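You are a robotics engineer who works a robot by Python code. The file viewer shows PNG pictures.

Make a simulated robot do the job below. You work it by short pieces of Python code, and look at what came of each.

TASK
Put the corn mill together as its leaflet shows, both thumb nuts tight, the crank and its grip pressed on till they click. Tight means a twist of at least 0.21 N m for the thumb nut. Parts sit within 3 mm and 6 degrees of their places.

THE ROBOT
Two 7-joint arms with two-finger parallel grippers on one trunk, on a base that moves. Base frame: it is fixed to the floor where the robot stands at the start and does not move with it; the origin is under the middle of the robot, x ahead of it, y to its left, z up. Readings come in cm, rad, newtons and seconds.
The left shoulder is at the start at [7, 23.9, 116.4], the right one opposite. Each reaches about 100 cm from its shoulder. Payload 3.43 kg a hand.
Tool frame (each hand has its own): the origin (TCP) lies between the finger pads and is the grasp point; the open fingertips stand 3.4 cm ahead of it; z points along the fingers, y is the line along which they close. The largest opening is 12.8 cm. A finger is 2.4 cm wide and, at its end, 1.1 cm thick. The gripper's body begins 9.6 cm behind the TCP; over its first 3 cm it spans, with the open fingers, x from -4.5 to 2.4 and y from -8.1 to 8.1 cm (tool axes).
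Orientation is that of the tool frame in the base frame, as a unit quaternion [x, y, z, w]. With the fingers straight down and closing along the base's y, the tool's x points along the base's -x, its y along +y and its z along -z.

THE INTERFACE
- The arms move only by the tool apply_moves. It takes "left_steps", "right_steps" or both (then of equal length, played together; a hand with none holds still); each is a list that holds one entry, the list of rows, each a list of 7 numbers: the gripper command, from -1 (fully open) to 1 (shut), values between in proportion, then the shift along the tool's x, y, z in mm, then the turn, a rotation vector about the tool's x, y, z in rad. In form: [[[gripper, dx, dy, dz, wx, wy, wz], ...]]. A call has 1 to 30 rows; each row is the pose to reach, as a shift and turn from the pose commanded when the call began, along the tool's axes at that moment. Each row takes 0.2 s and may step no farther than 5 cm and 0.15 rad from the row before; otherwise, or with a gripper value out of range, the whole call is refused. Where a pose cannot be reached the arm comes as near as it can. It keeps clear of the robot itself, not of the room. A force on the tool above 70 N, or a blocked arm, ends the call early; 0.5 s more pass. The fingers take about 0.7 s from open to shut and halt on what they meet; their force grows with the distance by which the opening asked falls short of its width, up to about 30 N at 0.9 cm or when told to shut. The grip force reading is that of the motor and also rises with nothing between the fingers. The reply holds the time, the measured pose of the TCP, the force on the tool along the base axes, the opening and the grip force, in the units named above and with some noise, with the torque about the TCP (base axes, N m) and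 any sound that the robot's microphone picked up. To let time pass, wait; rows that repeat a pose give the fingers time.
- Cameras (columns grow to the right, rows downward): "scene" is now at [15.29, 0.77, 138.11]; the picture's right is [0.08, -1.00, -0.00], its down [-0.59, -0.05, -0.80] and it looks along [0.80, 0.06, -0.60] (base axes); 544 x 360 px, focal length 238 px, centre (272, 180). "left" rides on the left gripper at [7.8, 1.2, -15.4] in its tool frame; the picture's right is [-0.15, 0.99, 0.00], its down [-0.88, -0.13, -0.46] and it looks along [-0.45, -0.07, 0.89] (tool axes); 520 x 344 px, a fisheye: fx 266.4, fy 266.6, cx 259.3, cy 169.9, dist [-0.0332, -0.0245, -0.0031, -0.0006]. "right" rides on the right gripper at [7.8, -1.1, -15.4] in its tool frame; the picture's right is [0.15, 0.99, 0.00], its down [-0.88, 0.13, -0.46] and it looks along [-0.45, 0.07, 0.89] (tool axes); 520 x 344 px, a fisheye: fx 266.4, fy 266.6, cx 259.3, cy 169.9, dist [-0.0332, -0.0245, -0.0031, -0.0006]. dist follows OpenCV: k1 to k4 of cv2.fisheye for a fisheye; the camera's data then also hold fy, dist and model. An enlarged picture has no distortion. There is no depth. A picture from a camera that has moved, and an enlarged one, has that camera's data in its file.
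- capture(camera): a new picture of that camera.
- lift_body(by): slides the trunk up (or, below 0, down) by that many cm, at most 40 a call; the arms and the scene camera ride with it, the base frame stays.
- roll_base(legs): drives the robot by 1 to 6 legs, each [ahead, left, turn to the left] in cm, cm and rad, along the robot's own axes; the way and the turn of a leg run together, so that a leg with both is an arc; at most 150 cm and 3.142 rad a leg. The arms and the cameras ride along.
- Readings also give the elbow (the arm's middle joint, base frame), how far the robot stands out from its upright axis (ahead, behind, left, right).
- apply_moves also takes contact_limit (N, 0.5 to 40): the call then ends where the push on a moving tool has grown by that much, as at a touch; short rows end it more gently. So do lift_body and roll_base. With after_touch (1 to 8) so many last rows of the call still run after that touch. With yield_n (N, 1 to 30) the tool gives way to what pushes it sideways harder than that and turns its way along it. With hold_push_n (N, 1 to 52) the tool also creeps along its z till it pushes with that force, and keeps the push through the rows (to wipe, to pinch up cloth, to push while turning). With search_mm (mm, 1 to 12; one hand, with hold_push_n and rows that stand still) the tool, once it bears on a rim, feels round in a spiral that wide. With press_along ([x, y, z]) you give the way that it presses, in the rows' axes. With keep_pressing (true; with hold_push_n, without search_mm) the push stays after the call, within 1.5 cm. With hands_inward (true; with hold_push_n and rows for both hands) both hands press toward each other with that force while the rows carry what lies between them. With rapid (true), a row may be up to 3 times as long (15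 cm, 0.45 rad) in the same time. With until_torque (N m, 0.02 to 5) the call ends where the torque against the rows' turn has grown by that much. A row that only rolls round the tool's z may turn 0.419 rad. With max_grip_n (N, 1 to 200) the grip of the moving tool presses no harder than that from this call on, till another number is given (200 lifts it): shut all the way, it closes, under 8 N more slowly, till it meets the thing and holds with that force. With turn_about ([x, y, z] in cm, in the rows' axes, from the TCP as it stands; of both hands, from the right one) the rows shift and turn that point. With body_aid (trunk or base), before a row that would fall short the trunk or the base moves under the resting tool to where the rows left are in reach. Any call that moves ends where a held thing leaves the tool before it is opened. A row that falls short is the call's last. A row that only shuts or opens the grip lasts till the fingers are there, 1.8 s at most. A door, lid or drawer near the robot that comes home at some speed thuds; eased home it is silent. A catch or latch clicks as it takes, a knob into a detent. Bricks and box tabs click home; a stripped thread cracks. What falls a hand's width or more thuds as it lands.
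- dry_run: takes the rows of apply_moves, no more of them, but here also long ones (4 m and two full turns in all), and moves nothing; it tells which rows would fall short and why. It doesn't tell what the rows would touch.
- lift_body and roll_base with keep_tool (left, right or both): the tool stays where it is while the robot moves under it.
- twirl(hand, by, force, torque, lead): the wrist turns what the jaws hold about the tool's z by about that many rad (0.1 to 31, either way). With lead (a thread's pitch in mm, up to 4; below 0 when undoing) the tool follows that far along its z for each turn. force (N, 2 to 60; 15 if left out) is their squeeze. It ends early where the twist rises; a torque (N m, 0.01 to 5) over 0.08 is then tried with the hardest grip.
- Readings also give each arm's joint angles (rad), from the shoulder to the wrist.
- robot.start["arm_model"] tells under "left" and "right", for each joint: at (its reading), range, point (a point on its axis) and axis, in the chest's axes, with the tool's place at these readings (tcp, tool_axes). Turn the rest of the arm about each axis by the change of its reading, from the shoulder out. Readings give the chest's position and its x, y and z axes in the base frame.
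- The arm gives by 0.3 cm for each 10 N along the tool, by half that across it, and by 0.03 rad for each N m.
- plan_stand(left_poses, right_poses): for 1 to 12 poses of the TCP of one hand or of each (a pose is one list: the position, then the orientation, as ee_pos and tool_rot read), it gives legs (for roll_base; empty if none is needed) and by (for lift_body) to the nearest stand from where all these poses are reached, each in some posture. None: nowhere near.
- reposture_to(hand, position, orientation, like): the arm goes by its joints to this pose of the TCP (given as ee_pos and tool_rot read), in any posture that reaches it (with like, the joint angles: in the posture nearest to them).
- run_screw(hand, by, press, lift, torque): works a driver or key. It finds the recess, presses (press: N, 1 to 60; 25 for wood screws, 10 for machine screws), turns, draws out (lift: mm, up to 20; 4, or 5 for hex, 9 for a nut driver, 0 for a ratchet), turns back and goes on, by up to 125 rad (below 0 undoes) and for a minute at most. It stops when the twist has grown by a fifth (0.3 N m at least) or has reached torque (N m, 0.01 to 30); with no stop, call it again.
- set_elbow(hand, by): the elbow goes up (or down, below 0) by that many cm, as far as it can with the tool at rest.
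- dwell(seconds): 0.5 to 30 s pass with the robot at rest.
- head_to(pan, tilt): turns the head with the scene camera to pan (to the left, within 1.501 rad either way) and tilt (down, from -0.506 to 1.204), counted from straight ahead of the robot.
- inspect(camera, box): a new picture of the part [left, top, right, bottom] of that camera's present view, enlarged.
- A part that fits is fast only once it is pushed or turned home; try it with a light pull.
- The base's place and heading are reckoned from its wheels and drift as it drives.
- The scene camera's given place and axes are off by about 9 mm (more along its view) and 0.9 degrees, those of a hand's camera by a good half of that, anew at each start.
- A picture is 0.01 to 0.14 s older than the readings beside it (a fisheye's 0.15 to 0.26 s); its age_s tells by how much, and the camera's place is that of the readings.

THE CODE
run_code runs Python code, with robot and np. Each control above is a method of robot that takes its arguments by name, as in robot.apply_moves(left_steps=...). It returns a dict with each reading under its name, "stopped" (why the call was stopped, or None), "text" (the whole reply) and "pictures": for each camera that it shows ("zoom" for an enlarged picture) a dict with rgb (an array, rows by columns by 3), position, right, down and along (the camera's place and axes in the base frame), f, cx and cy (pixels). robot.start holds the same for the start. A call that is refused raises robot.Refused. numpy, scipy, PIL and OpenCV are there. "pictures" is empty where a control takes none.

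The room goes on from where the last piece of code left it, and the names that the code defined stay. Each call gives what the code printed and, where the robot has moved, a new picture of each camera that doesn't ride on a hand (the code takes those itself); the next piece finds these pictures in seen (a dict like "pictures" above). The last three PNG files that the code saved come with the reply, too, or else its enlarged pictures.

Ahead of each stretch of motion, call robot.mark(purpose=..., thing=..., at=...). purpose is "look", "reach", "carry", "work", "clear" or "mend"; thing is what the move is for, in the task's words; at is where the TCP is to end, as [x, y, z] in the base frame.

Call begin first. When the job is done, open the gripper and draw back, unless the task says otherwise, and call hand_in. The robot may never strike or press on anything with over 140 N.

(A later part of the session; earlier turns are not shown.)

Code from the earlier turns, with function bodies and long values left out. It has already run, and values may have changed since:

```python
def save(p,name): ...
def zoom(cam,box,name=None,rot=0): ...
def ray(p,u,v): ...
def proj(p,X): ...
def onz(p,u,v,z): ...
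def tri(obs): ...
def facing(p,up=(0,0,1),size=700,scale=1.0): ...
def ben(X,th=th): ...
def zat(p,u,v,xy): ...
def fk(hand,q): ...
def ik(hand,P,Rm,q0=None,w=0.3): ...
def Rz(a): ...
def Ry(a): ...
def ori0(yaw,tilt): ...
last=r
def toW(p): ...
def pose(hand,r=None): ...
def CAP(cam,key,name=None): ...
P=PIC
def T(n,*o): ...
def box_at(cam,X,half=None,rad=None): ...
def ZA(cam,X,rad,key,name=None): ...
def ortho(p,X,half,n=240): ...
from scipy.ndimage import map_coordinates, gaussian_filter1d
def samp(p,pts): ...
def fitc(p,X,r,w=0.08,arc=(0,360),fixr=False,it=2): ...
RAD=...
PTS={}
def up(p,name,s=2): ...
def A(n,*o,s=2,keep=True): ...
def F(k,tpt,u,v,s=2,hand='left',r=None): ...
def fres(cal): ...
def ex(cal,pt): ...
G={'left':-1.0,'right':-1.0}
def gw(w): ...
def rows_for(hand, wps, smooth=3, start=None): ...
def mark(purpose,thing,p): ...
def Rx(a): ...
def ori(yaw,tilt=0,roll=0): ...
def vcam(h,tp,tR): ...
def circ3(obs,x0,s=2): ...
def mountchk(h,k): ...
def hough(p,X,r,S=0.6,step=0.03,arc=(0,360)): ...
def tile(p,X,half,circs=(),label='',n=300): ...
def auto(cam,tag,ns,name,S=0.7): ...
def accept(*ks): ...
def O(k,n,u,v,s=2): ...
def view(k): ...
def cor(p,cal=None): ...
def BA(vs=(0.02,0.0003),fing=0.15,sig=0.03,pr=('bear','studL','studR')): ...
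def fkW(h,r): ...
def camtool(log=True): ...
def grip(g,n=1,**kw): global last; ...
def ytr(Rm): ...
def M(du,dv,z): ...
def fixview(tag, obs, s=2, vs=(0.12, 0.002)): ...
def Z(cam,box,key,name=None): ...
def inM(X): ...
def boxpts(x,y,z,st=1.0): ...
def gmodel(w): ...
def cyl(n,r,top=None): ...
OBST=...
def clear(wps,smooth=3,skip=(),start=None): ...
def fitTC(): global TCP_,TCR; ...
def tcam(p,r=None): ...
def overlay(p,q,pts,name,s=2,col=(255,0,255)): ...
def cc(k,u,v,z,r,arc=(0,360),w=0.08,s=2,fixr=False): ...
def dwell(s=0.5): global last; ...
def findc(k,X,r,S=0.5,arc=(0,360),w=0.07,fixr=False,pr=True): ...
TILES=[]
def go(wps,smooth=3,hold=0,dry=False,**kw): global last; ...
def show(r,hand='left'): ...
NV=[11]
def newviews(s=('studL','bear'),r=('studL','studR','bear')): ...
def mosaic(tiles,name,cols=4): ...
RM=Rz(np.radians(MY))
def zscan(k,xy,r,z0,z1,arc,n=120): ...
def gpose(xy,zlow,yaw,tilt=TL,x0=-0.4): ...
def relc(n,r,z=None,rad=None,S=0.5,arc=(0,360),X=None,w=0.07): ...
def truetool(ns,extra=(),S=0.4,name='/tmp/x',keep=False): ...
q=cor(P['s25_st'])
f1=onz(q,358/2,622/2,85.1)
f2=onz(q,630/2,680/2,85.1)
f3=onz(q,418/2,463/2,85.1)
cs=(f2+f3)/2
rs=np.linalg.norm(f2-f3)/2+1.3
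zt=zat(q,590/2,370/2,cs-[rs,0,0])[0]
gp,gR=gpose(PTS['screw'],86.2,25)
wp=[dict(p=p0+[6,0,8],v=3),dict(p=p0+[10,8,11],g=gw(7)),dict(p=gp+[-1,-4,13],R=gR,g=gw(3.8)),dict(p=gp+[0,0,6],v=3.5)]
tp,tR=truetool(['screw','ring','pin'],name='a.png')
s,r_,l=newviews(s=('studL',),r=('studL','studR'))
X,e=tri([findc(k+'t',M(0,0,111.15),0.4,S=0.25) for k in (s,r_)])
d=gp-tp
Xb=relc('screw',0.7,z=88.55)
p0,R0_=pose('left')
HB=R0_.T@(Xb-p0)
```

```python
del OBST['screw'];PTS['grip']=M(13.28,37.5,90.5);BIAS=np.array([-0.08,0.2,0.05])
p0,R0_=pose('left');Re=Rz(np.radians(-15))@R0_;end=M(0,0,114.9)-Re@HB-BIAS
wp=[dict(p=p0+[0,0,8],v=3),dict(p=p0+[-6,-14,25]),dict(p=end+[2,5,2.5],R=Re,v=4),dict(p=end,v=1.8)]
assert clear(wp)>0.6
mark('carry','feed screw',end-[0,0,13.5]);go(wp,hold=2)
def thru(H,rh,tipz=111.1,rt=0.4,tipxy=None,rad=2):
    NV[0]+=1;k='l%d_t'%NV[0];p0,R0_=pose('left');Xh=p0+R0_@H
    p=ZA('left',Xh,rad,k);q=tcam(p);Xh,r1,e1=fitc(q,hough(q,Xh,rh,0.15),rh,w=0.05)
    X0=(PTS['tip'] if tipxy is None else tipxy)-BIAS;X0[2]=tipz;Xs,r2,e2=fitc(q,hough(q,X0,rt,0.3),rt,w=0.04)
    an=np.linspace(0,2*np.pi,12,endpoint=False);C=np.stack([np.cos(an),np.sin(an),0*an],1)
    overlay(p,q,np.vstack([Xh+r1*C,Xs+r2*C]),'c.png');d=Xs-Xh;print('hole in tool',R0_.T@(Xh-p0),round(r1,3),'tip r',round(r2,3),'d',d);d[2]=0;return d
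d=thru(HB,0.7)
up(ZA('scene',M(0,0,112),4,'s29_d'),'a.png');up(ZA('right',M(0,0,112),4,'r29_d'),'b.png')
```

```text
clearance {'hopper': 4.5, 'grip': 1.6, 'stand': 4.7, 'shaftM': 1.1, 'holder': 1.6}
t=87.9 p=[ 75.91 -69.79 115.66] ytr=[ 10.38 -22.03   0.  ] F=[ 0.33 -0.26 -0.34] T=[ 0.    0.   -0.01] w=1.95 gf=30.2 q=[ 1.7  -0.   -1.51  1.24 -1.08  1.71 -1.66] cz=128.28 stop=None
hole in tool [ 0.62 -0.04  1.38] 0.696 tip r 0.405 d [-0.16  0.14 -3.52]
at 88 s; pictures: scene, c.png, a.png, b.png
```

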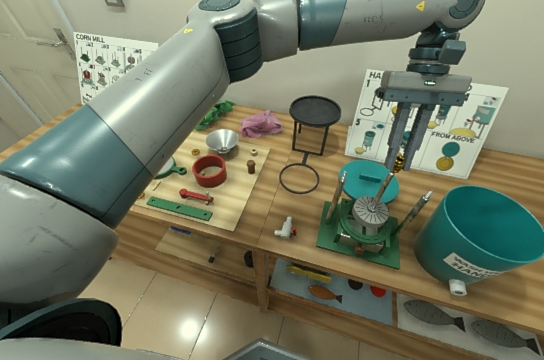

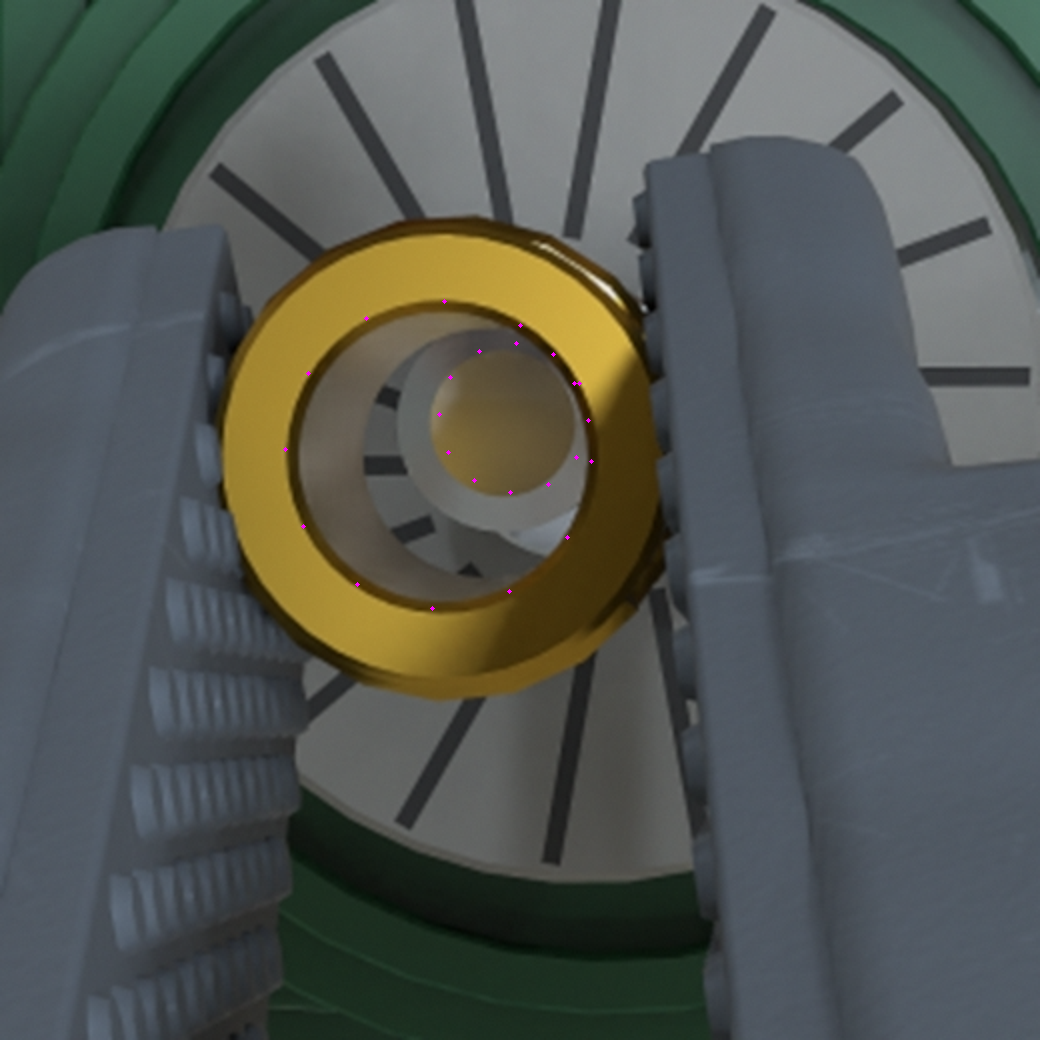

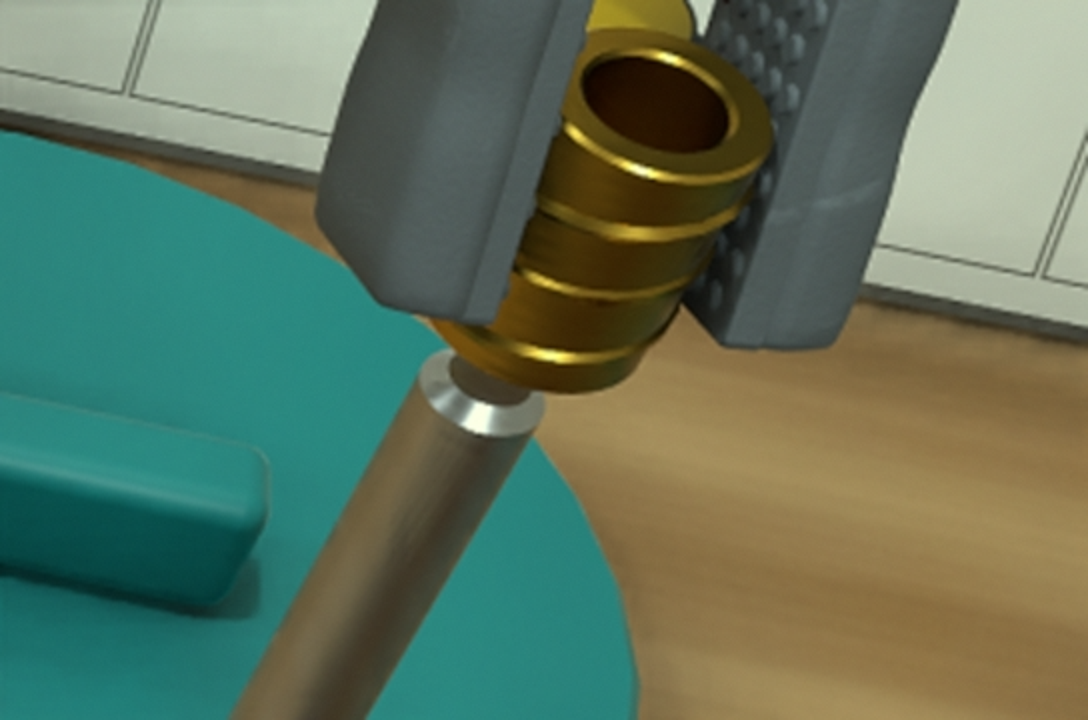

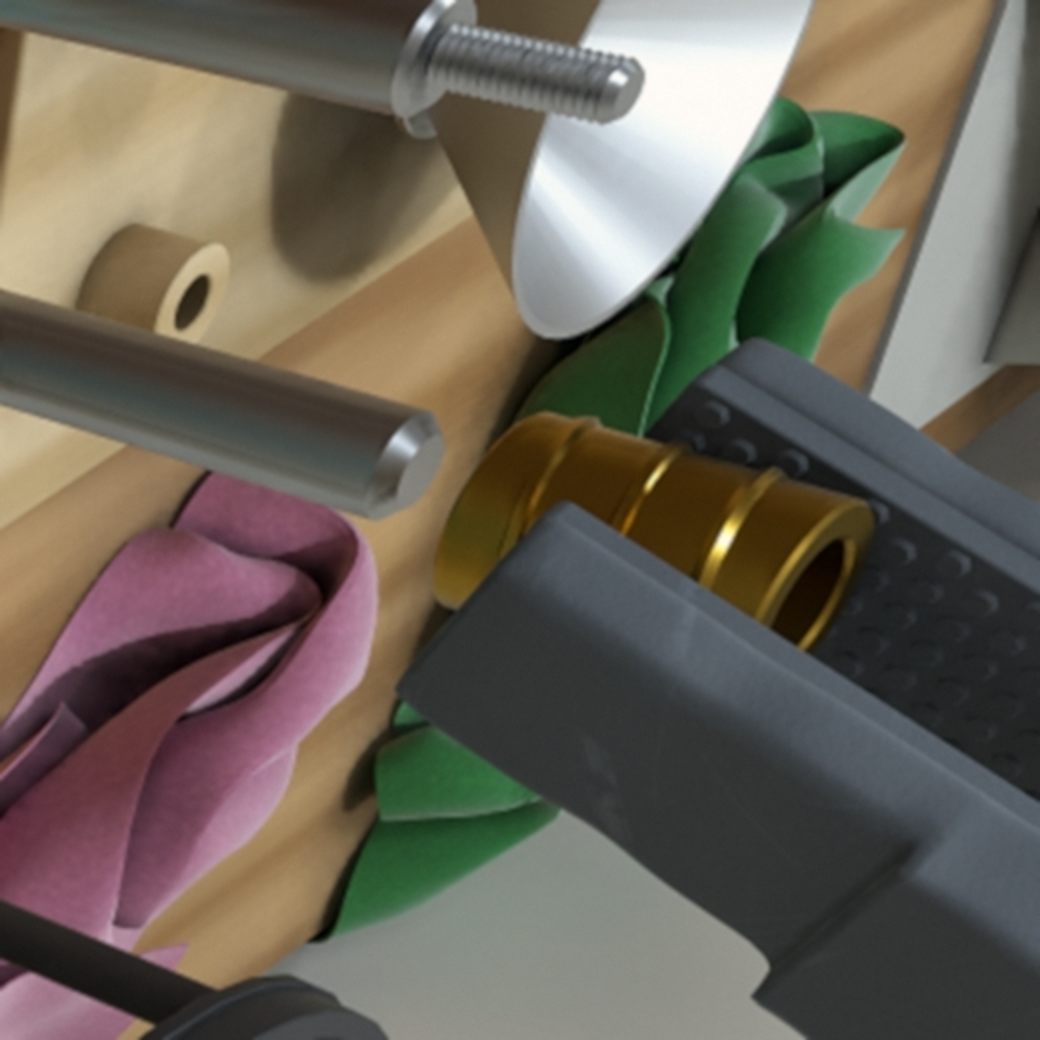

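```python
p0,R0_=pose('left');d=np.array([-0.16,0.09,0])
go([dict(p=p0+d+[0,0,-0.3],v=0.3),dict(p=p0+d+[0,0,-1.3],v=0.3),dict(p=p0+d+[0,0.03,-12.7],v=1.0),dict(p=p0+d+[0,0.03,-13.7],v=0.2)],smooth=1,contact_limit=5)
s,r_,l=newviews(s=('studL',),r=('studL','studR'))
up(ZA('scene',M(0,0,99),5,s+'d'),'a.png');up(ZA('right',M(0,0,99),5,r_+'d'),'b.png');p0,R0_=pose('left');print(inM(p0+R0_@HB))
```

```text
t=95.2 p=[ 75.78 -69.78 102.45] ytr=[ 10.4  -22.     0.12] F=[0.9  1.46 0.6 ] T=[ 0.   -0.02 -0.01] w=1.95 gf=30.3 q=[ 1.52  0.01 -1.6   1.28 -1.23  1.58 -1.69] cz=128.27 stop=stopped in row 22 (left hand): the force on the tool changed by as much as was asked; the commanded pose now lies on the row's line, as far along as the tool got
    stopped in row 22 (left hand) : the force on the tool changed by as much as was asked; the commanded pose now lies on the row's line, as far along as the tool got
s30 before [0.03] after [0.] off [-0.01  0.02  0.  ] [-0.01 -0.01  0.  ]
r30 before [0.21 0.19] after [0. 0.] off [ 0.04 -0.12 -0.03] [ 0.07  0.02 -0.05]
[  0.04  -0.28 101.41]
at 95 s; pictures: scene, a.png, b.png
```

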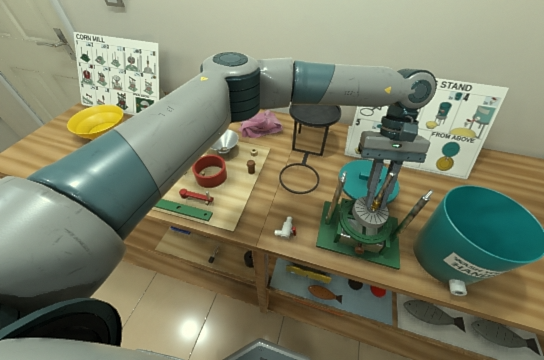

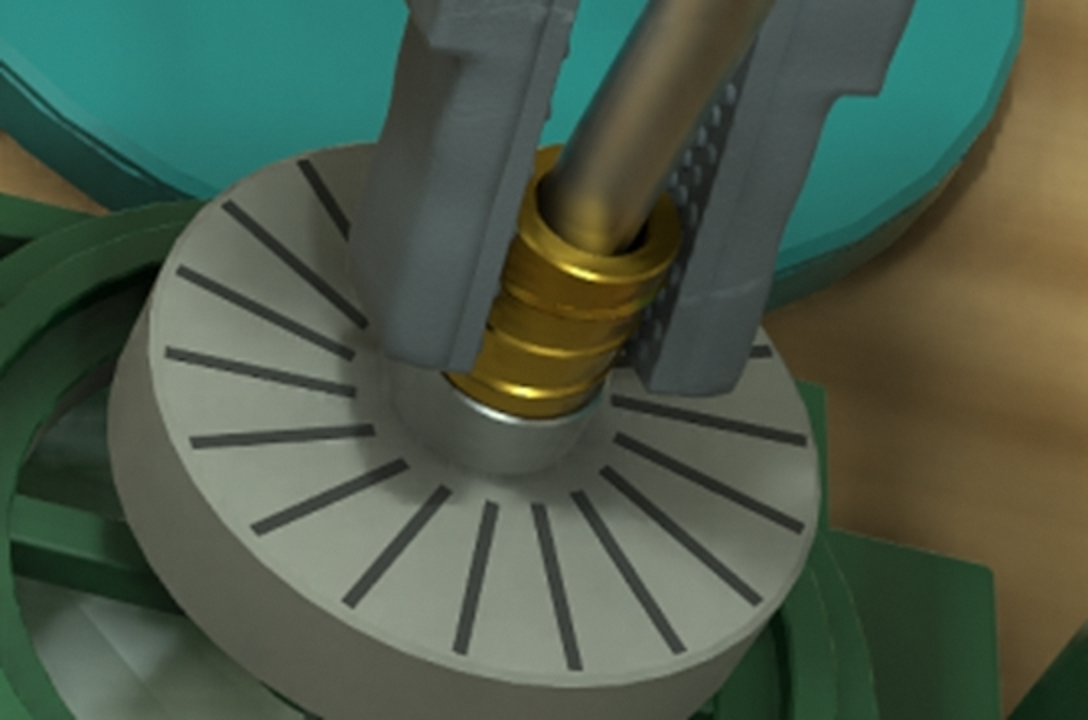

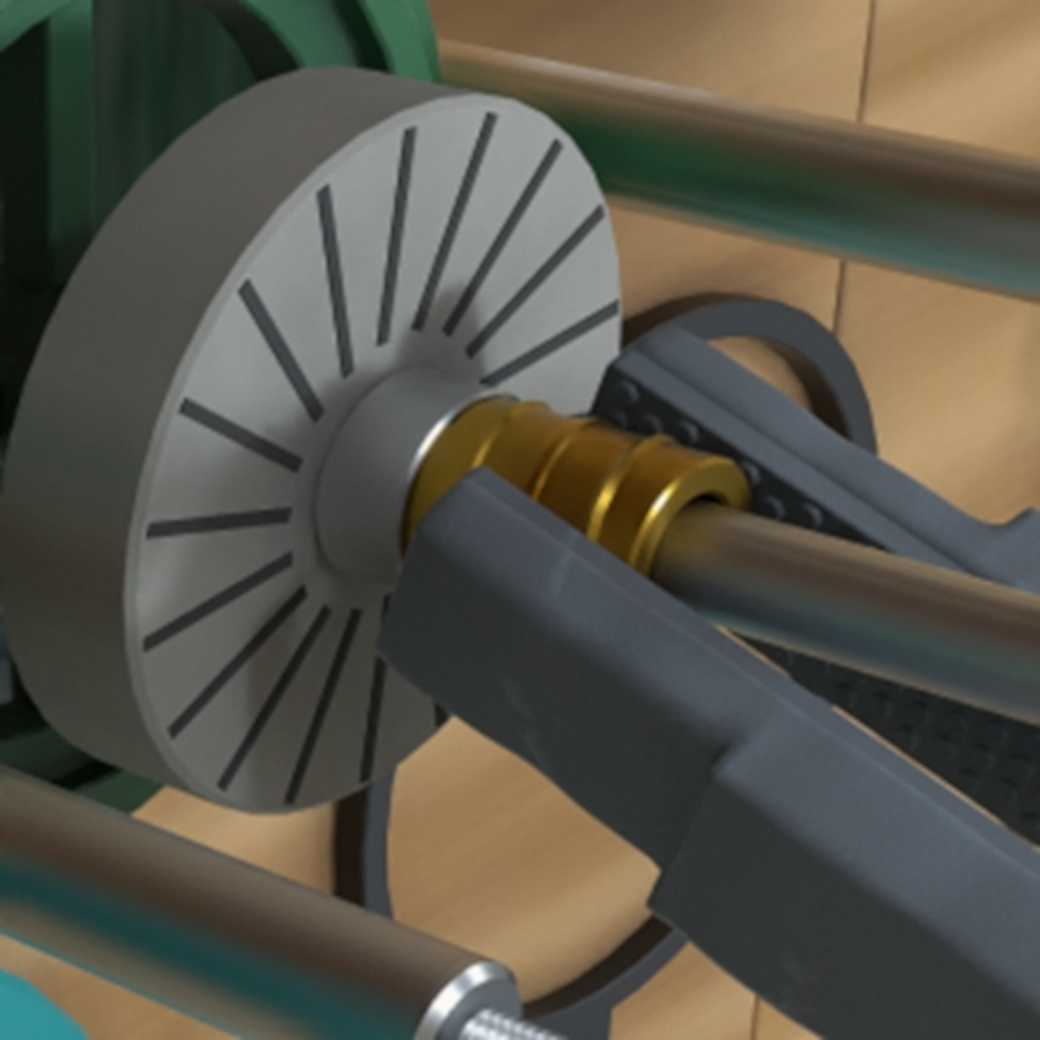

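```python
def rscan(k,xy,z,r0,r1,arc,n=150,thr=0.15):
    q=cor(P[k]);an=np.radians(np.linspace(*arc,40));rs=np.linspace(r0,r1,n)
    pts=np.stack([xy[0]+rs[:,None]*np.cos(an),xy[1]+rs[:,None]*np.sin(an),np.full((n,40),z)],-1)
    g=np.linalg.norm(gaussian_filter1d(samp(q,pts),1.5,axis=0,order=1),axis=2).mean(1)
    from scipy.signal import find_peaks
    pk,_=find_peaks(g,height=thr*g.max());print(k,z,[(round(float(rs[i]),2),round(float(g[i]),1)) for i in pk])
for nm,obs in dict(lip_outer=[('s0_bay',[(315,165),(600,431),(824,290),(400,345),(750,395)]),('r0_bay',[(258,630),(530,384),(785,640),(510,884)]),('l0_bay',[(356,620),(500,454),(640,868)])],
 lip_inner=[('s0_bay',[(339,165),(600,406),(795,275),(510,20)]),('r0_bay',[(284,630),(530,410),(758,640),(510,859)]),('l0_bay',[(379,620),(500,476),(640,850)])],
 plate_outer=[('s0_bay',[(281,180),(600,467),(846,300),(380,372)]),('r0_bay',[(228,625),(530,346),(815,640),(510,903)]),('l0_bay',[(510,427),(640,886)])]).items():
    c,e=circ3(obs,[74.7,-69.7,93,5.4]);print(nm,inM(c[:3]),c[3],e)
rscan('l0_ring',PTS['ring'],90.95,4.3,5.9,(0,360));rscan('l26_ring',PTS['ring'],90.95,4.3,5.9,(0,360))
rscan('l1_ub',PTS['ub'],87.92,1,5.9,(0,360));zscan('s0_ub',PTS['ub'],5.35,85,89,(190,250));zscan('r0_ub',PTS['ub'],5.35,85,89,(200,250))
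rscan('l1_earR',PTS['earR'],87.54,.5,2,(180,360));zscan('s0_earR',PTS['earR'],1.42,85,89,(190,280))
up(ZA('right',PTS['ub'],9,'r30_ub'),'a.png');up(ZA('scene',[94.1,-18.4,89],6,'s30_hop'),'b.png');up(ZA('right',[94.1,-18.4,89],6,'r30_hop'),'c.png')
```

```text
lip_outer [-0.01  0.   92.95] 6.053456579052142 0.15597580813281997
lip_inner [-0.01 -0.   92.99] 5.435317098771814 0.04311343337458684
plate_outer [ 0.04  0.01 92.44] 6.770819150319473 0.07897928674549881
l0_ring 90.95 [(4.71, 6.5), (5.34, 8.9)]
l26_ring 90.95 [(4.71, 4.3), (5.38, 4.6)]
l1_ub 87.92 [(1.79, 21.8), (5.04, 17.6), (5.37, 9.7)]
s0_ub [(85.67, 20.6), (87.59, 12.4), (87.99, 7.7), (88.13, 25.3)]
r0_ub [(85.71, 20.3), (87.62, 11.0), (87.96, 6.0), (88.13, 19.9)]
l1_earR 87.54 [(0.88, 8.0), (0.94, 10.9), (1.45, 9.6), (1.49, 20.0)]
s0_earR [(85.71, 23.2), (86.14, 5.8), (87.49, 12.3), (88.09, 11.2)]
at 95 s; pictures: a.png, b.png, c.png
```

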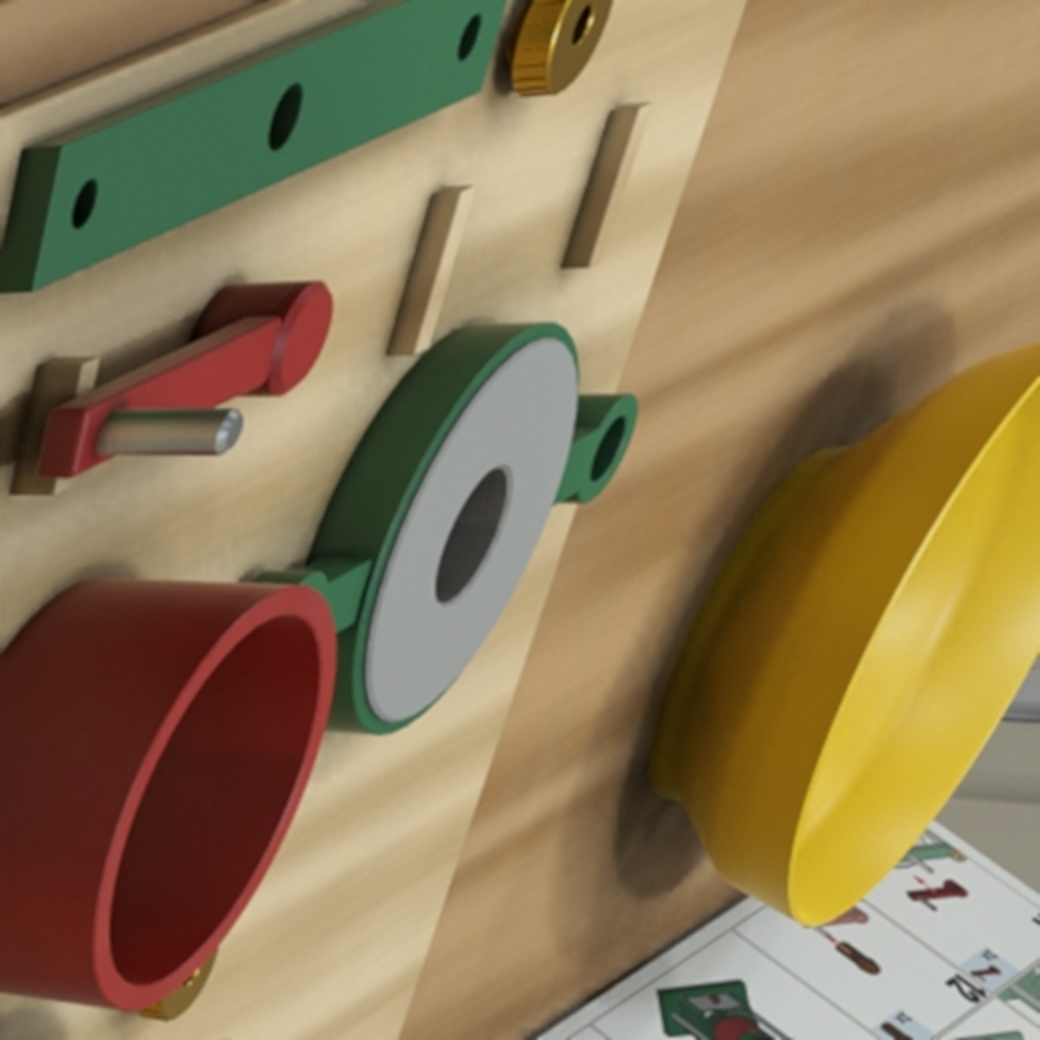

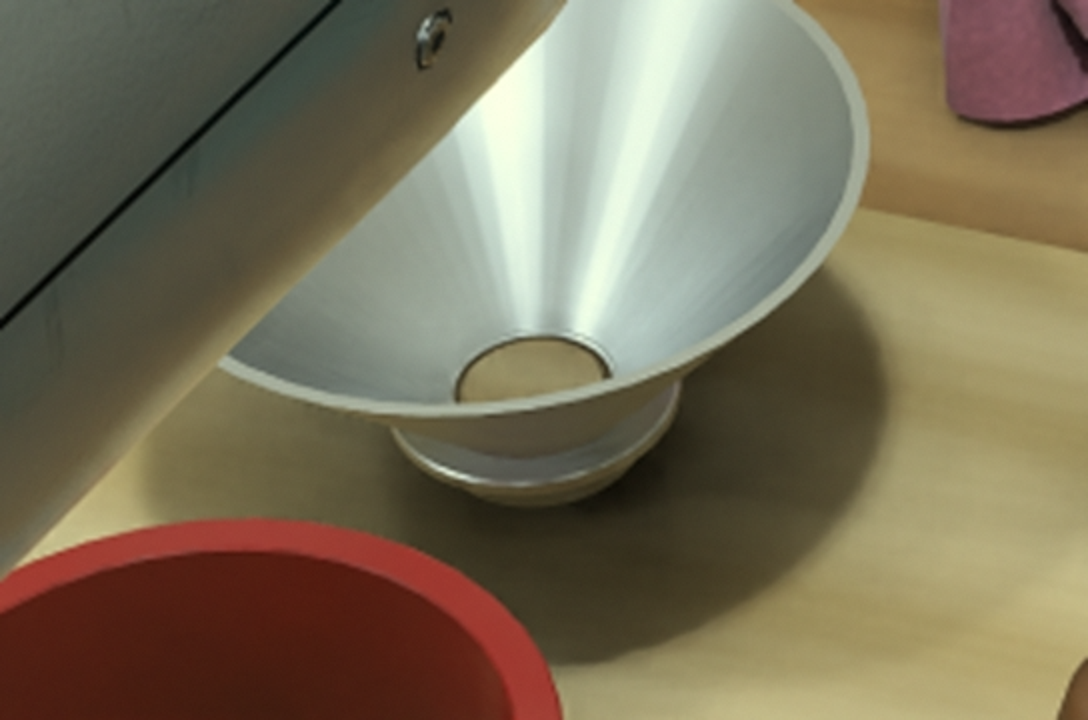

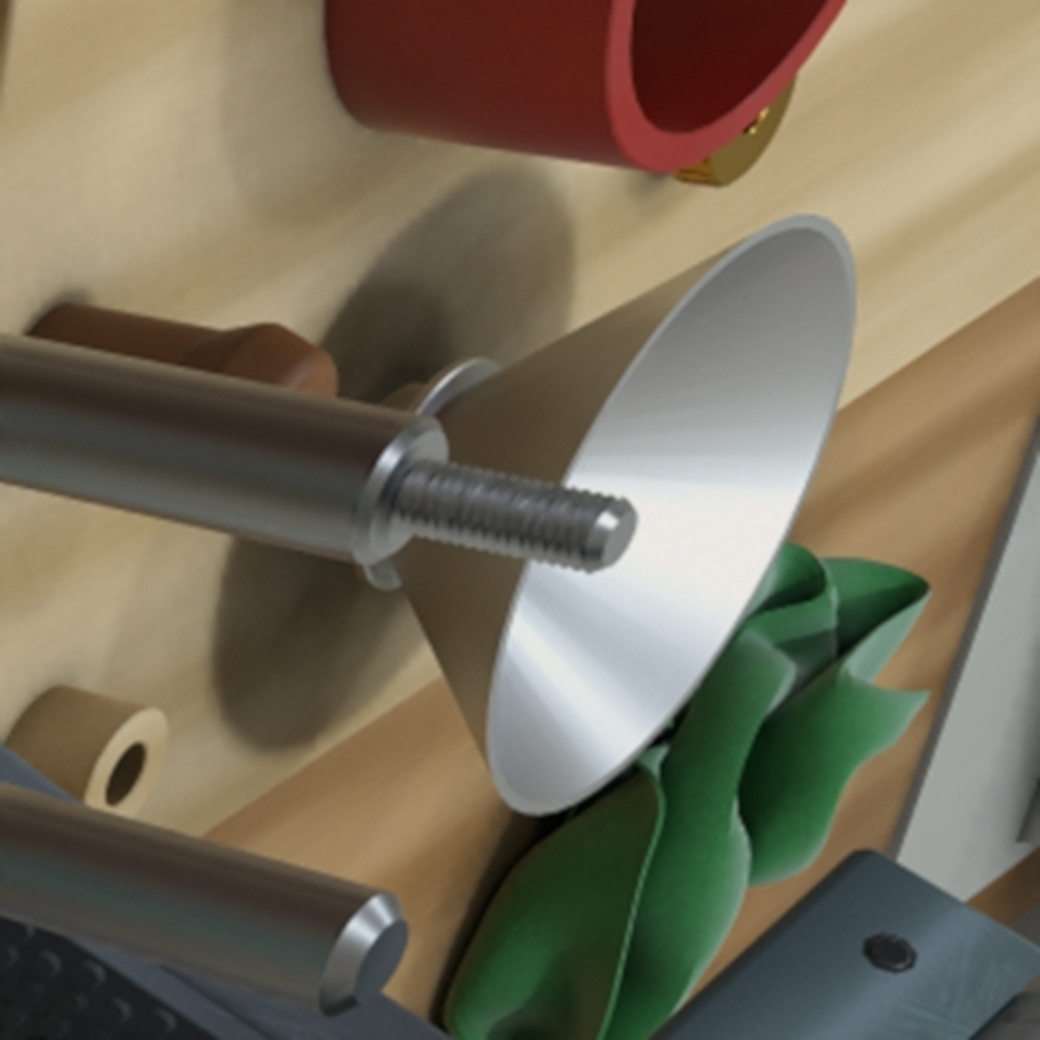

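```python
OBST.update(mill=cyl('bear',6.8,93.0),postL=cyl('studL',.82,106.1),postR=cyl('studR',.82,106.1),studL=cyl('studL',.42),studR=cyl('studR',.42),earR=cyl('earR',1.5),earL=cyl('earL',1.5),nut2=cyl('nut2',1.55),nut1=cyl('nut1',1.55))
RAD['ring']=5.36
g0=G['left'];G['left']=gw(11.6)
for y in (-10,0,10,20):
    p,Rm=gpose(PTS['bear'],95.0,y);print(y,end=' ');clear([dict(p=p)],start=(p+[0,0,18],Rm))
gp,gR=gpose(PTS['ring'],88.25,10)
p0,R0_=pose('left')
wp=[dict(p=p0+[6,0,7],v=3),dict(p=p0+[10,8,9],g=gw(5)),dict(p=gp+[0,-5,13],R=gR,g=gw(12.2)),dict(p=gp+[0,0,5],v=3.5)]
G['left']=gw(3.6);assert clear(wp)>0.8
mark('clear','feed screw',p0+[6,0,7]);grip(gw(3.6))
mark('reach','red ring',gp);go(wp,hold=2)
tp,tR=truetool(['ring','pin','brL','brM','brR','nut1'],name='a.png',keep=False);CAP('left','lx','b.png');print(gp)
```

```text
-10 clearance {'postL': 1.0, 'postR': 0.3, 'mill': 2.0, 'shaftM': 1.7, 'burrM': 1.7, 'studL': 1.4, 'studR': 0.5}
0 clearance {'postL': 0.5, 'postR': 0.4, 'mill': 2.0, 'shaftM': 1.7, 'burrM': 1.7, 'studL': 0.9, 'studR': 0.8}
10 clearance {'postL': 0.3, 'postR': 0.8, 'mill': 2.0, 'shaftM': 1.7, 'burrM': 1.7, 'studL': 0.6, 'studR': 1.2}
20 clearance {'postL': -0.1, 'postR': 1.3, 'mill': 2.0, 'shaftM': 1.7, 'burrM': 1.7, 'studL': -0.2, 'studR': 1.7}
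clearance {'postL': 4.6, 'postR': 4.2, 'ring': 2.4, 'shaftM': 0.7, 'burrM': 1.4, 'studL': 3.9, 'studR': 4.6}
Traceback (most recent call last):
  File "code64", line 9, in <module>
    G['left']=gw(3.6);assert clear(wp)>0.8
                             ^^^^^^^^^^^^^
AssertionError
at 95 s; pictures: none, as the robot has not moved
```

```python
wp=[dict(p=p0+[7,1.2,7],v=3),dict(p=p0+[11,9,9],g=gw(5)),dict(p=gp+[0,-5,13],R=gR,g=gw(12.2)),dict(p=gp+[0,0,5],v=3.5)]
assert clear(wp)>0.6
mark('clear','feed screw',p0+[7,1.2,7]);grip(gw(3.6))
mark('reach','red ring',gp);go(wp,hold=2)
tp,tR=truetool(['ring','pin','brL','brM','brR','nut1'],name='a.png',keep=False);CAP('left','lx','b.png');print(gp)
```

```text
clearance {'postL': 4.6, 'postR': 4.2, 'ring': 2.4, 'shaftM': 0.9, 'burrM': 1.4, 'studL': 3.9, 'studR': 4.6}
t=95.7 p=[ 75.73 -69.72 102.44] ytr=[ 10.4  -22.     0.12] F=[0.14 0.31 0.33] T=[-0.01 -0.04 -0.01] w=3.55 gf=0.1 q=[ 1.52  0.01 -1.6   1.29 -1.23  1.58 -1.69] cz=128.28 stop=None
t=100.3 p=[ 82.12 -19.44  96.82] ytr=[  9.62 -22.79  -0.27] F=[ 0.31 -0.01 -0.02] T=[-0.    0.01  0.02] w=12.27 gf=0.0 q=[ 1.45  0.81 -1.63  1.3  -1.37  1.72 -2.48] cz=128.25 stop=None
l31_ring [-0.09  0.08] 5.413 0.005
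l31_pin [-0.08  0.15] 0.353 0.0
l31_brL [-0.12  0.16] 0.514 0.003
l31_brM [-0.13  0.12] 0.712 0.004
l31_brR [-0.11  0.08] 0.524 0.003
l31_nut1 [-0.14  0.2 ] 0.484 0.0
l31 before [0.12 0.17 0.16 0.16 0.13 0.19] after [0.03 0.05 0.01 0.01 0.03 0.02] off [-0.06  0.04  0.05] [-0.06 -0.11 -0.03]
true tool [ 82.2  -19.57  97.03] [  9.57 -22.63  -0.45] minus reading [ 0.07 -0.13  0.21]
[ 82.15 -19.48  91.85]
at 100 s; pictures: scene, a.png, b.png
```

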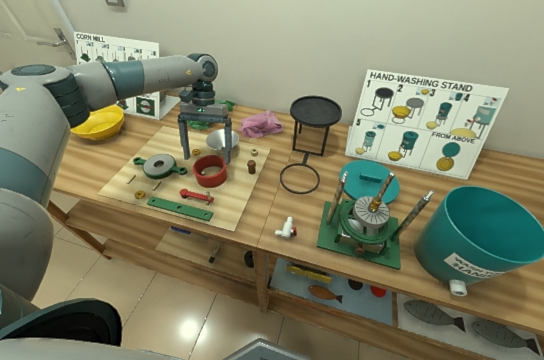

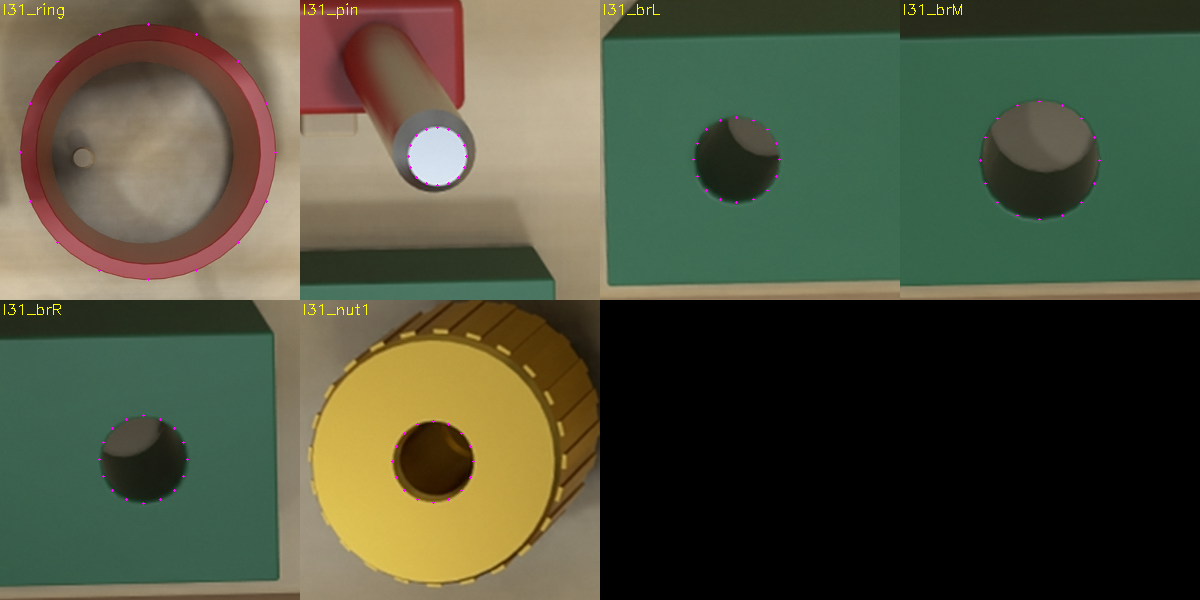

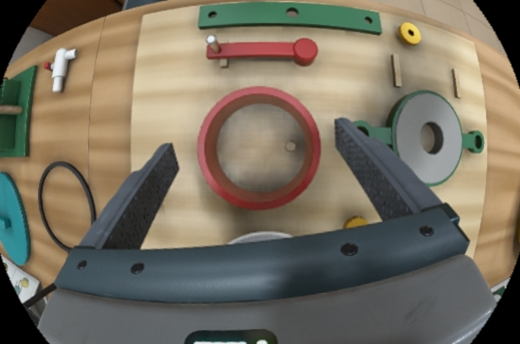

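```python
gp,gR=gpose(PTS['ring'],88.5,10,x0=-0.15)
p0,R0_=pose('left');go([dict(p=p0+gp-tp,R=gR@tR.T@R0_,v=2.2)],smooth=2)
grip(1,n=2);assert 10.3<last['left_gripper_width']<11
TILES.clear();Xb=relc('ring',5.36,z=90.75);p0,R0_=pose('left');HB=R0_.T@(Xb-p0);print(HB);assert abs(HB[1])<0.15
del OBST['ring']
Re=Rz(np.radians(-7))@R0_;end=M(0,0,103.6)-Re@HB-BIAS
wp=[dict(p=p0+[0,0,8],v=3),dict(p=p0+[-2,-20,27]),dict(p=end+[0,6,16.5],R=Re),dict(p=end+[0,0,15],v=3),dict(p=end,v=2.5)]
assert clear(wp)>0.6
rows,pth=rows_for('left',wp);print(np.array([inM(x+Re@HB+BIAS) for x in pth[-16:]]).T)
mark('carry','red ring',end-[0,0,5.9]);go(wp,hold=2)
s,r_,l=newviews(s=('studL',),r=('studL','studR'))
up(ZA('scene',M(0,0,99),9,s+'d'),'a.png');up(ZA('right',M(0,0,99),9,r_+'d'),'b.png');up(ZA('left',M(0,0,103.6),6.5,l+'d'),'c.png')
```

```text
t=101.6 p=[ 82.34 -19.13  91.85] ytr=[ 10.26 -22.89   0.37] F=[ 0.28 -0.35  1.  ] T=[0.   0.01 0.04] w=12.27 gf=0.1 q=[ 1.38  0.78 -1.64  1.24 -1.4   1.66 -2.51] cz=128.25 stop=None
t=102.6 p=[ 82.32 -19.12  91.84] ytr=[ 10.38 -22.88   0.4 ] F=[ 0.11 -0.15  0.24] T=[-0.05  0.08 -0.04] w=10.58 gf=29.9 q=[ 1.38  0.78 -1.64  1.24 -1.4   1.66 -2.51] cz=128.24 stop=None
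  l32_ring [ 81.07 -19.35  90.75] d [-0.17  0.29] r 5.386 0.006
[ 0.75 -0.01  1.5 ]
clearance {'hopper': 4.0, 'shaftM': -0.4, 'burrM': 3.6}
Traceback (most recent call last):
  File "code66", line 8, in <module>
    assert clear(wp)>0.6
           ^^^^^^^^^^^^^
AssertionError
at 103 s; pictures: scene, 548_zoom.png
```

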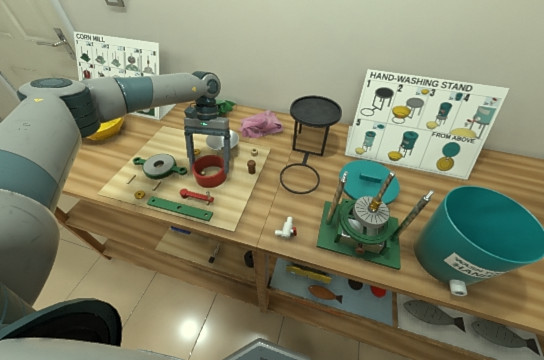

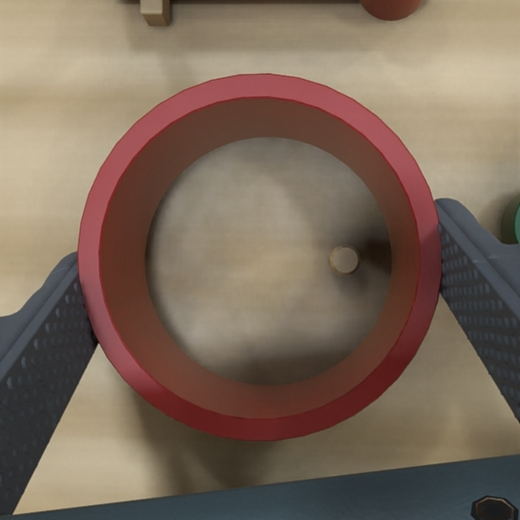

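```python
_gm=gmodel
def gmodel(w): return _gm(max(w,last['left_gripper_width']) if G['left']>0.999 else w)
assert clear(wp)>0.6
rows,pth=rows_for('left',wp);print(np.array([inM(x+Re@HB+BIAS) for x in pth[-14:]]).T)
mark('carry','red ring',end-[0,0,5.9]);go(wp,hold=2)
s,r_,l=newviews(s=('studL',),r=('studL','studR'))
up(ZA('scene',M(0,0,99),9,s+'d'),'a.png');up(ZA('right',M(0,0,99),9,r_+'d'),'b.png');up(ZA('left',M(0,0,103.6),6.5,l+'d'),'c.png')
```

```text
clearance {'postL': 1.2, 'postR': 0.8, 'hopper': 4.7, 'shaftM': 3.9, 'burrM': 3.8, 'studL': 1.6, 'studR': 1.2, 'earR': 2.2}
[[  2.65   1.86   1.07   0.48   0.12   0.02   0.    -0.    -0.    -0.    -0.    -0.    -0.    -0.  ]
 [ 19.99  15.69  11.4    7.48   4.04   1.68   0.39   0.     0.     0.     0.     0.     0.     0.  ]
 [118.8  119.2  119.58 119.69 119.44 118.46 116.8  114.59 112.15 109.71 107.26 105.26 104.04 103.6 ]]
t=108.6 p=[ 76.08 -70.06 104.65] ytr=[  3.51 -22.54   0.25] F=[ 0.09 -0.05 -3.19] T=[ 0.03 -0.04 -0.02] w=10.58 gf=30.2 q=[ 1.63 -0.04 -1.72  1.22 -1.08  1.56 -1.86] cz=128.26 stop=None
s33 before [0.03] after [0.] off [-0.01  0.02  0.  ] [-0.01 -0.    0.  ]
r33 before [0.22 0.2 ] after [0. 0.] off [ 0.05 -0.12 -0.03] [ 0.07  0.03 -0.05]
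at 109 s; pictures: scene, a.png, b.png, c.png
```

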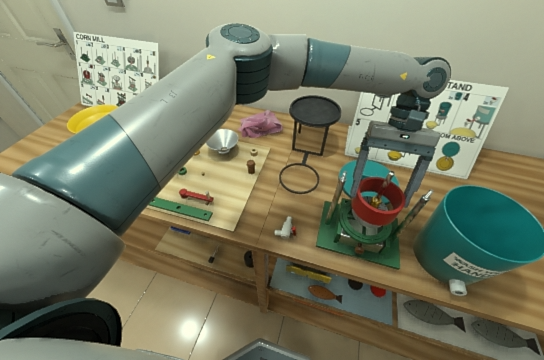

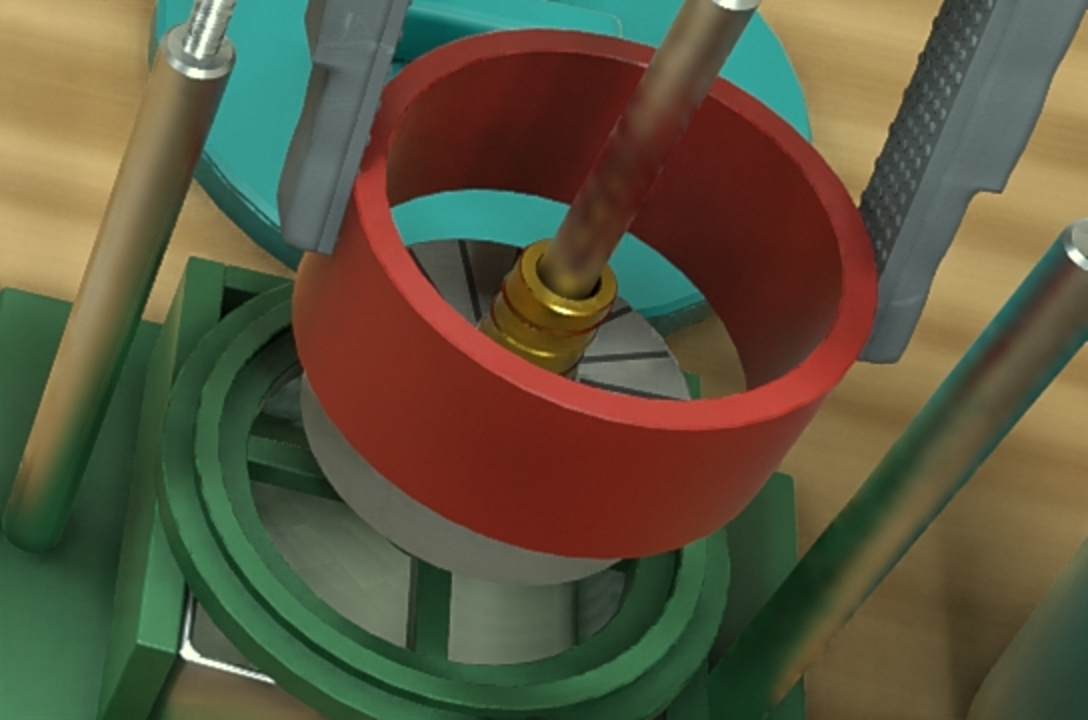

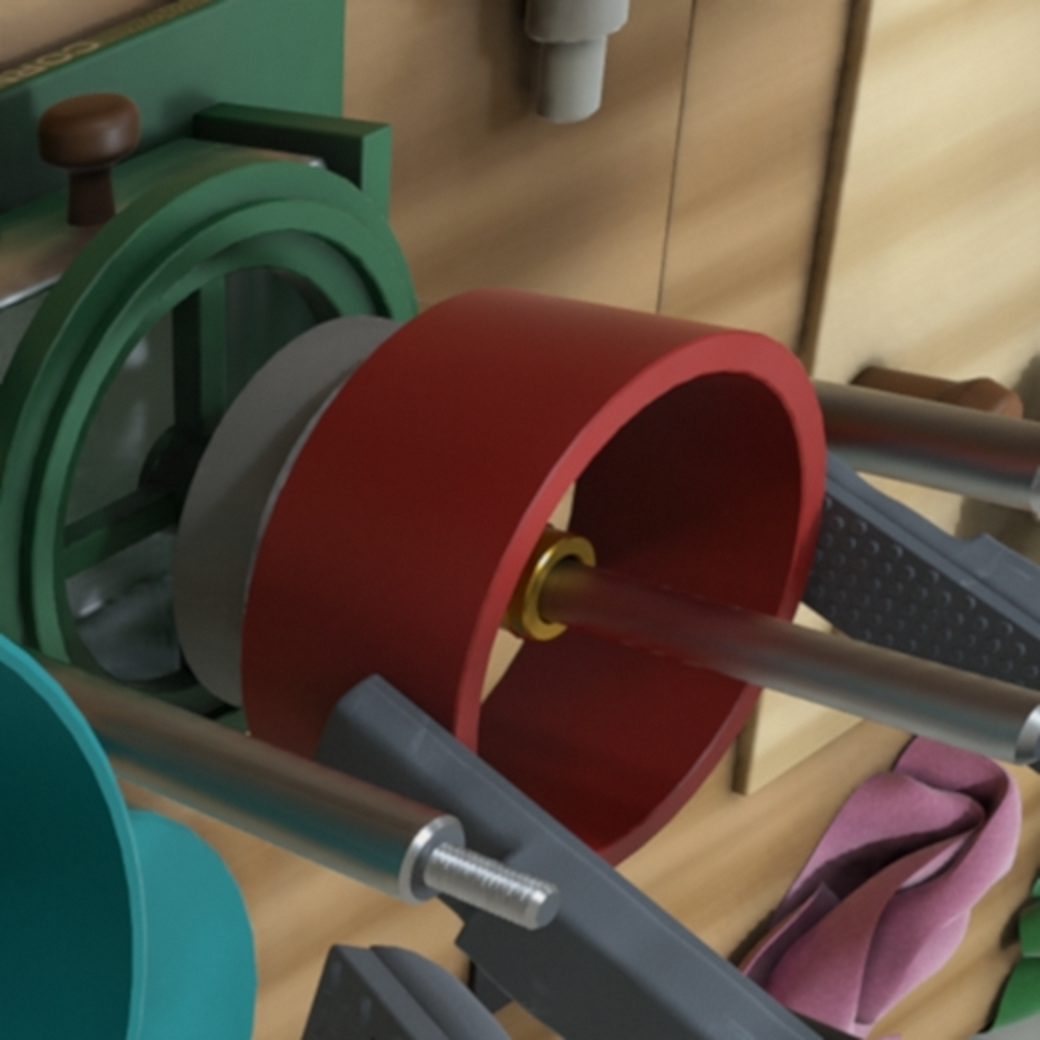

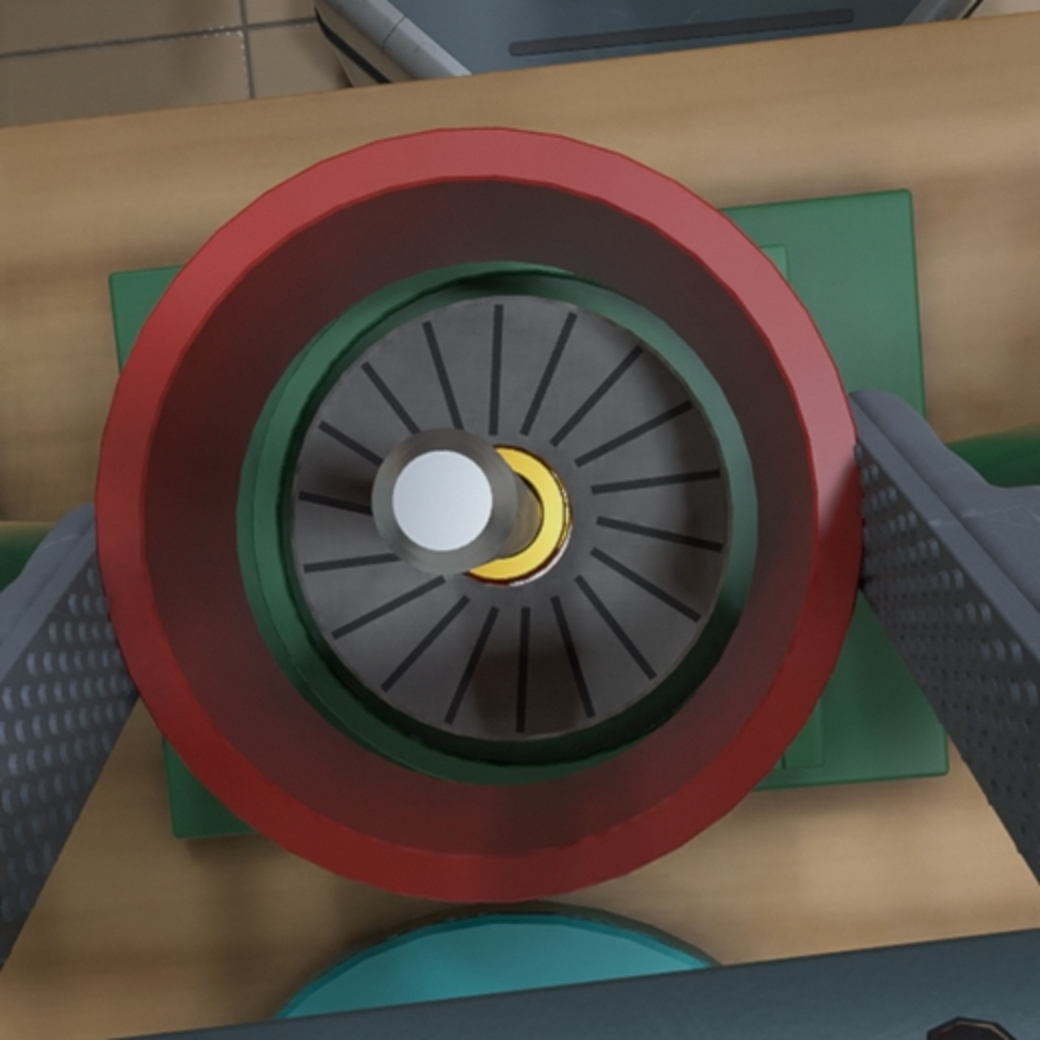

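```python
X,e=tri([findc(k+'d',M(0,0,103.6),5.36,S=0.4) for k in (s,r_)]);print('top',inM(X),e)
Xb,e=tri([findc(s+'d',X-[0,0,5.25],5.36,S=0.2,arc=(100,230),fixr=True),findc(r_+'d',X-[0,0,5.25],5.36,S=0.2,arc=(160,280),fixr=True)]);print('bottom',inM(Xb),e)
q=tcam(P[l+'d']);p0,R0_=pose('left');Xt=p0+R0_@HB
for nm,z,r in (('top',Xt[2],5.36),('bot',Xt[2]-5.25,4.71),('burr',97.35,4.15),('tip',111.1,0.4)):
    X0=Xt.copy();X0[2]=z;X1,r1,e=fitc(q,hough(q,X0,r,0.4),r);print(nm,inM(X1),round(r1,3),round(e,3))
```

```text
s33_d [  0.13  -0.26 103.6 ] 5.387 0.01
  r33_d [  0.19  -0.14 103.6 ] 5.41 0.024
top [  0.11  -0.25 103.65] [0.02, 0.02]
  s33_d [ 0.19 -0.29 98.4 ] 5.36 0.012
  r33_d [ 0.23 -0.07 98.4 ] 5.36 0.01
bottom [ 0.1  -0.25 98.54] [0.02, 0.02]
top [  0.15  -0.44 103.55] 5.386 0.008
bot [ 0.17 -0.45 98.3 ] 4.718 0.008
burr [ 0.08 -0.21 97.35] 4.171 0.005
tip [  0.01  -0.14 111.1 ] 0.399 0.0
at 109 s; pictures: none, as the robot has not moved
```

```python
p0,R0_=pose('left');d=RM@[-0.10,0.25,0]
go([dict(p=p0+d+[0,0,-0.7],v=0.5),dict(p=p0+d+[0,0,-5.2],v=1.0)],smooth=1,hold=1,contact_limit=5)
s,r_,l=newviews(s=('studL',),r=('studL','studR'));ZA('scene',M(0,0,96),7.5,s+'d');ZA('right',M(0,0,96),7.5,r_+'d')
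X,e=tri([findc(k+'d',M(0,0,98.45),5.38,S=0.3) for k in (s,r_)]);print('top',inM(X),e)
Xb,e=tri([findc(s+'d',X-[0,0,5.11],5.38,S=0.1,arc=(100,230),fixr=True),findc(r_+'d',X-[0,0,5.11],5.38,S=0.1,arc=(160,260),fixr=True)]);print('bottom',inM(Xb),e)
Xl,e=tri([findc(s+'d',M(0,0,92.95),6.05,S=0.1,arc=(90,240),fixr=True),findc(r_+'d',M(0,0,92.95),6.05,S=0.1,arc=(150,260),fixr=True)]);print('lip',inM(Xl),e)
ZA('left',M(0,0,98.5),6.5,l+'d');q=tcam(P[l+'d']);p0,R0_=pose('left');Xt=p0+R0_@HB
for nm,z,r in (('top',Xt[2],5.38),('burr',97.35,4.17),('tip',111.1,0.4)):
    X0=Xt.copy();X0[2]=z;X1,r1,e=fitc(q,hough(q,X0,r,0.2),r);print(nm,inM(X1),round(r1,3),round(e,3))
up(P[s+'d'],'a.png');up(P[r_+'d'],'b.png')
```

```text
t=111.2 p=[ 75.81 -69.78  99.44] ytr=[  3.55 -22.67   0.29] F=[ 0.22  0.23 -3.5 ] T=[-0.03 -0.01 -0.01] w=10.58 gf=30.5 q=[ 1.56 -0.04 -1.75  1.22 -1.14  1.51 -1.87] cz=128.26 stop=None
s34 before [0.04] after [0.] off [-0.    0.02  0.  ] [-0.02 -0.    0.  ]
r34 before [0.21 0.19] after [0. 0.] off [ 0.04 -0.11 -0.04] [ 0.08  0.03 -0.05]
  s34_d [-0.06  0.01 98.45] 5.386 0.01
  r34_d [ 0.24 -0.17 98.45] 5.38 0.032
top [ 0.22 -0.06 98.29] [0.11, 0.11]
  s34_d [ 0.03 -0.02 93.18] 5.38 0.006
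  r34_d [ 0.07 -0.01 93.18] 5.38 0.025
bottom [ 0.05 -0.02 93.19] [0.02, 0.02]
  s34_d [-0.01 -0.01 92.95] 6.05 0.007
  r34_d [ 0.02  0.06 92.95] 6.05 0.006
lip [-0.03  0.   93.  ] [0.02, 0.02]
top [-0.12 -0.15 98.35] 5.386 0.011
burr [-0.   -0.35 97.35] 4.159 0.026
tip [  0.06  -0.17 111.1 ] 0.418 0.021
at 111 s; pictures: scene, a.png, b.png
```

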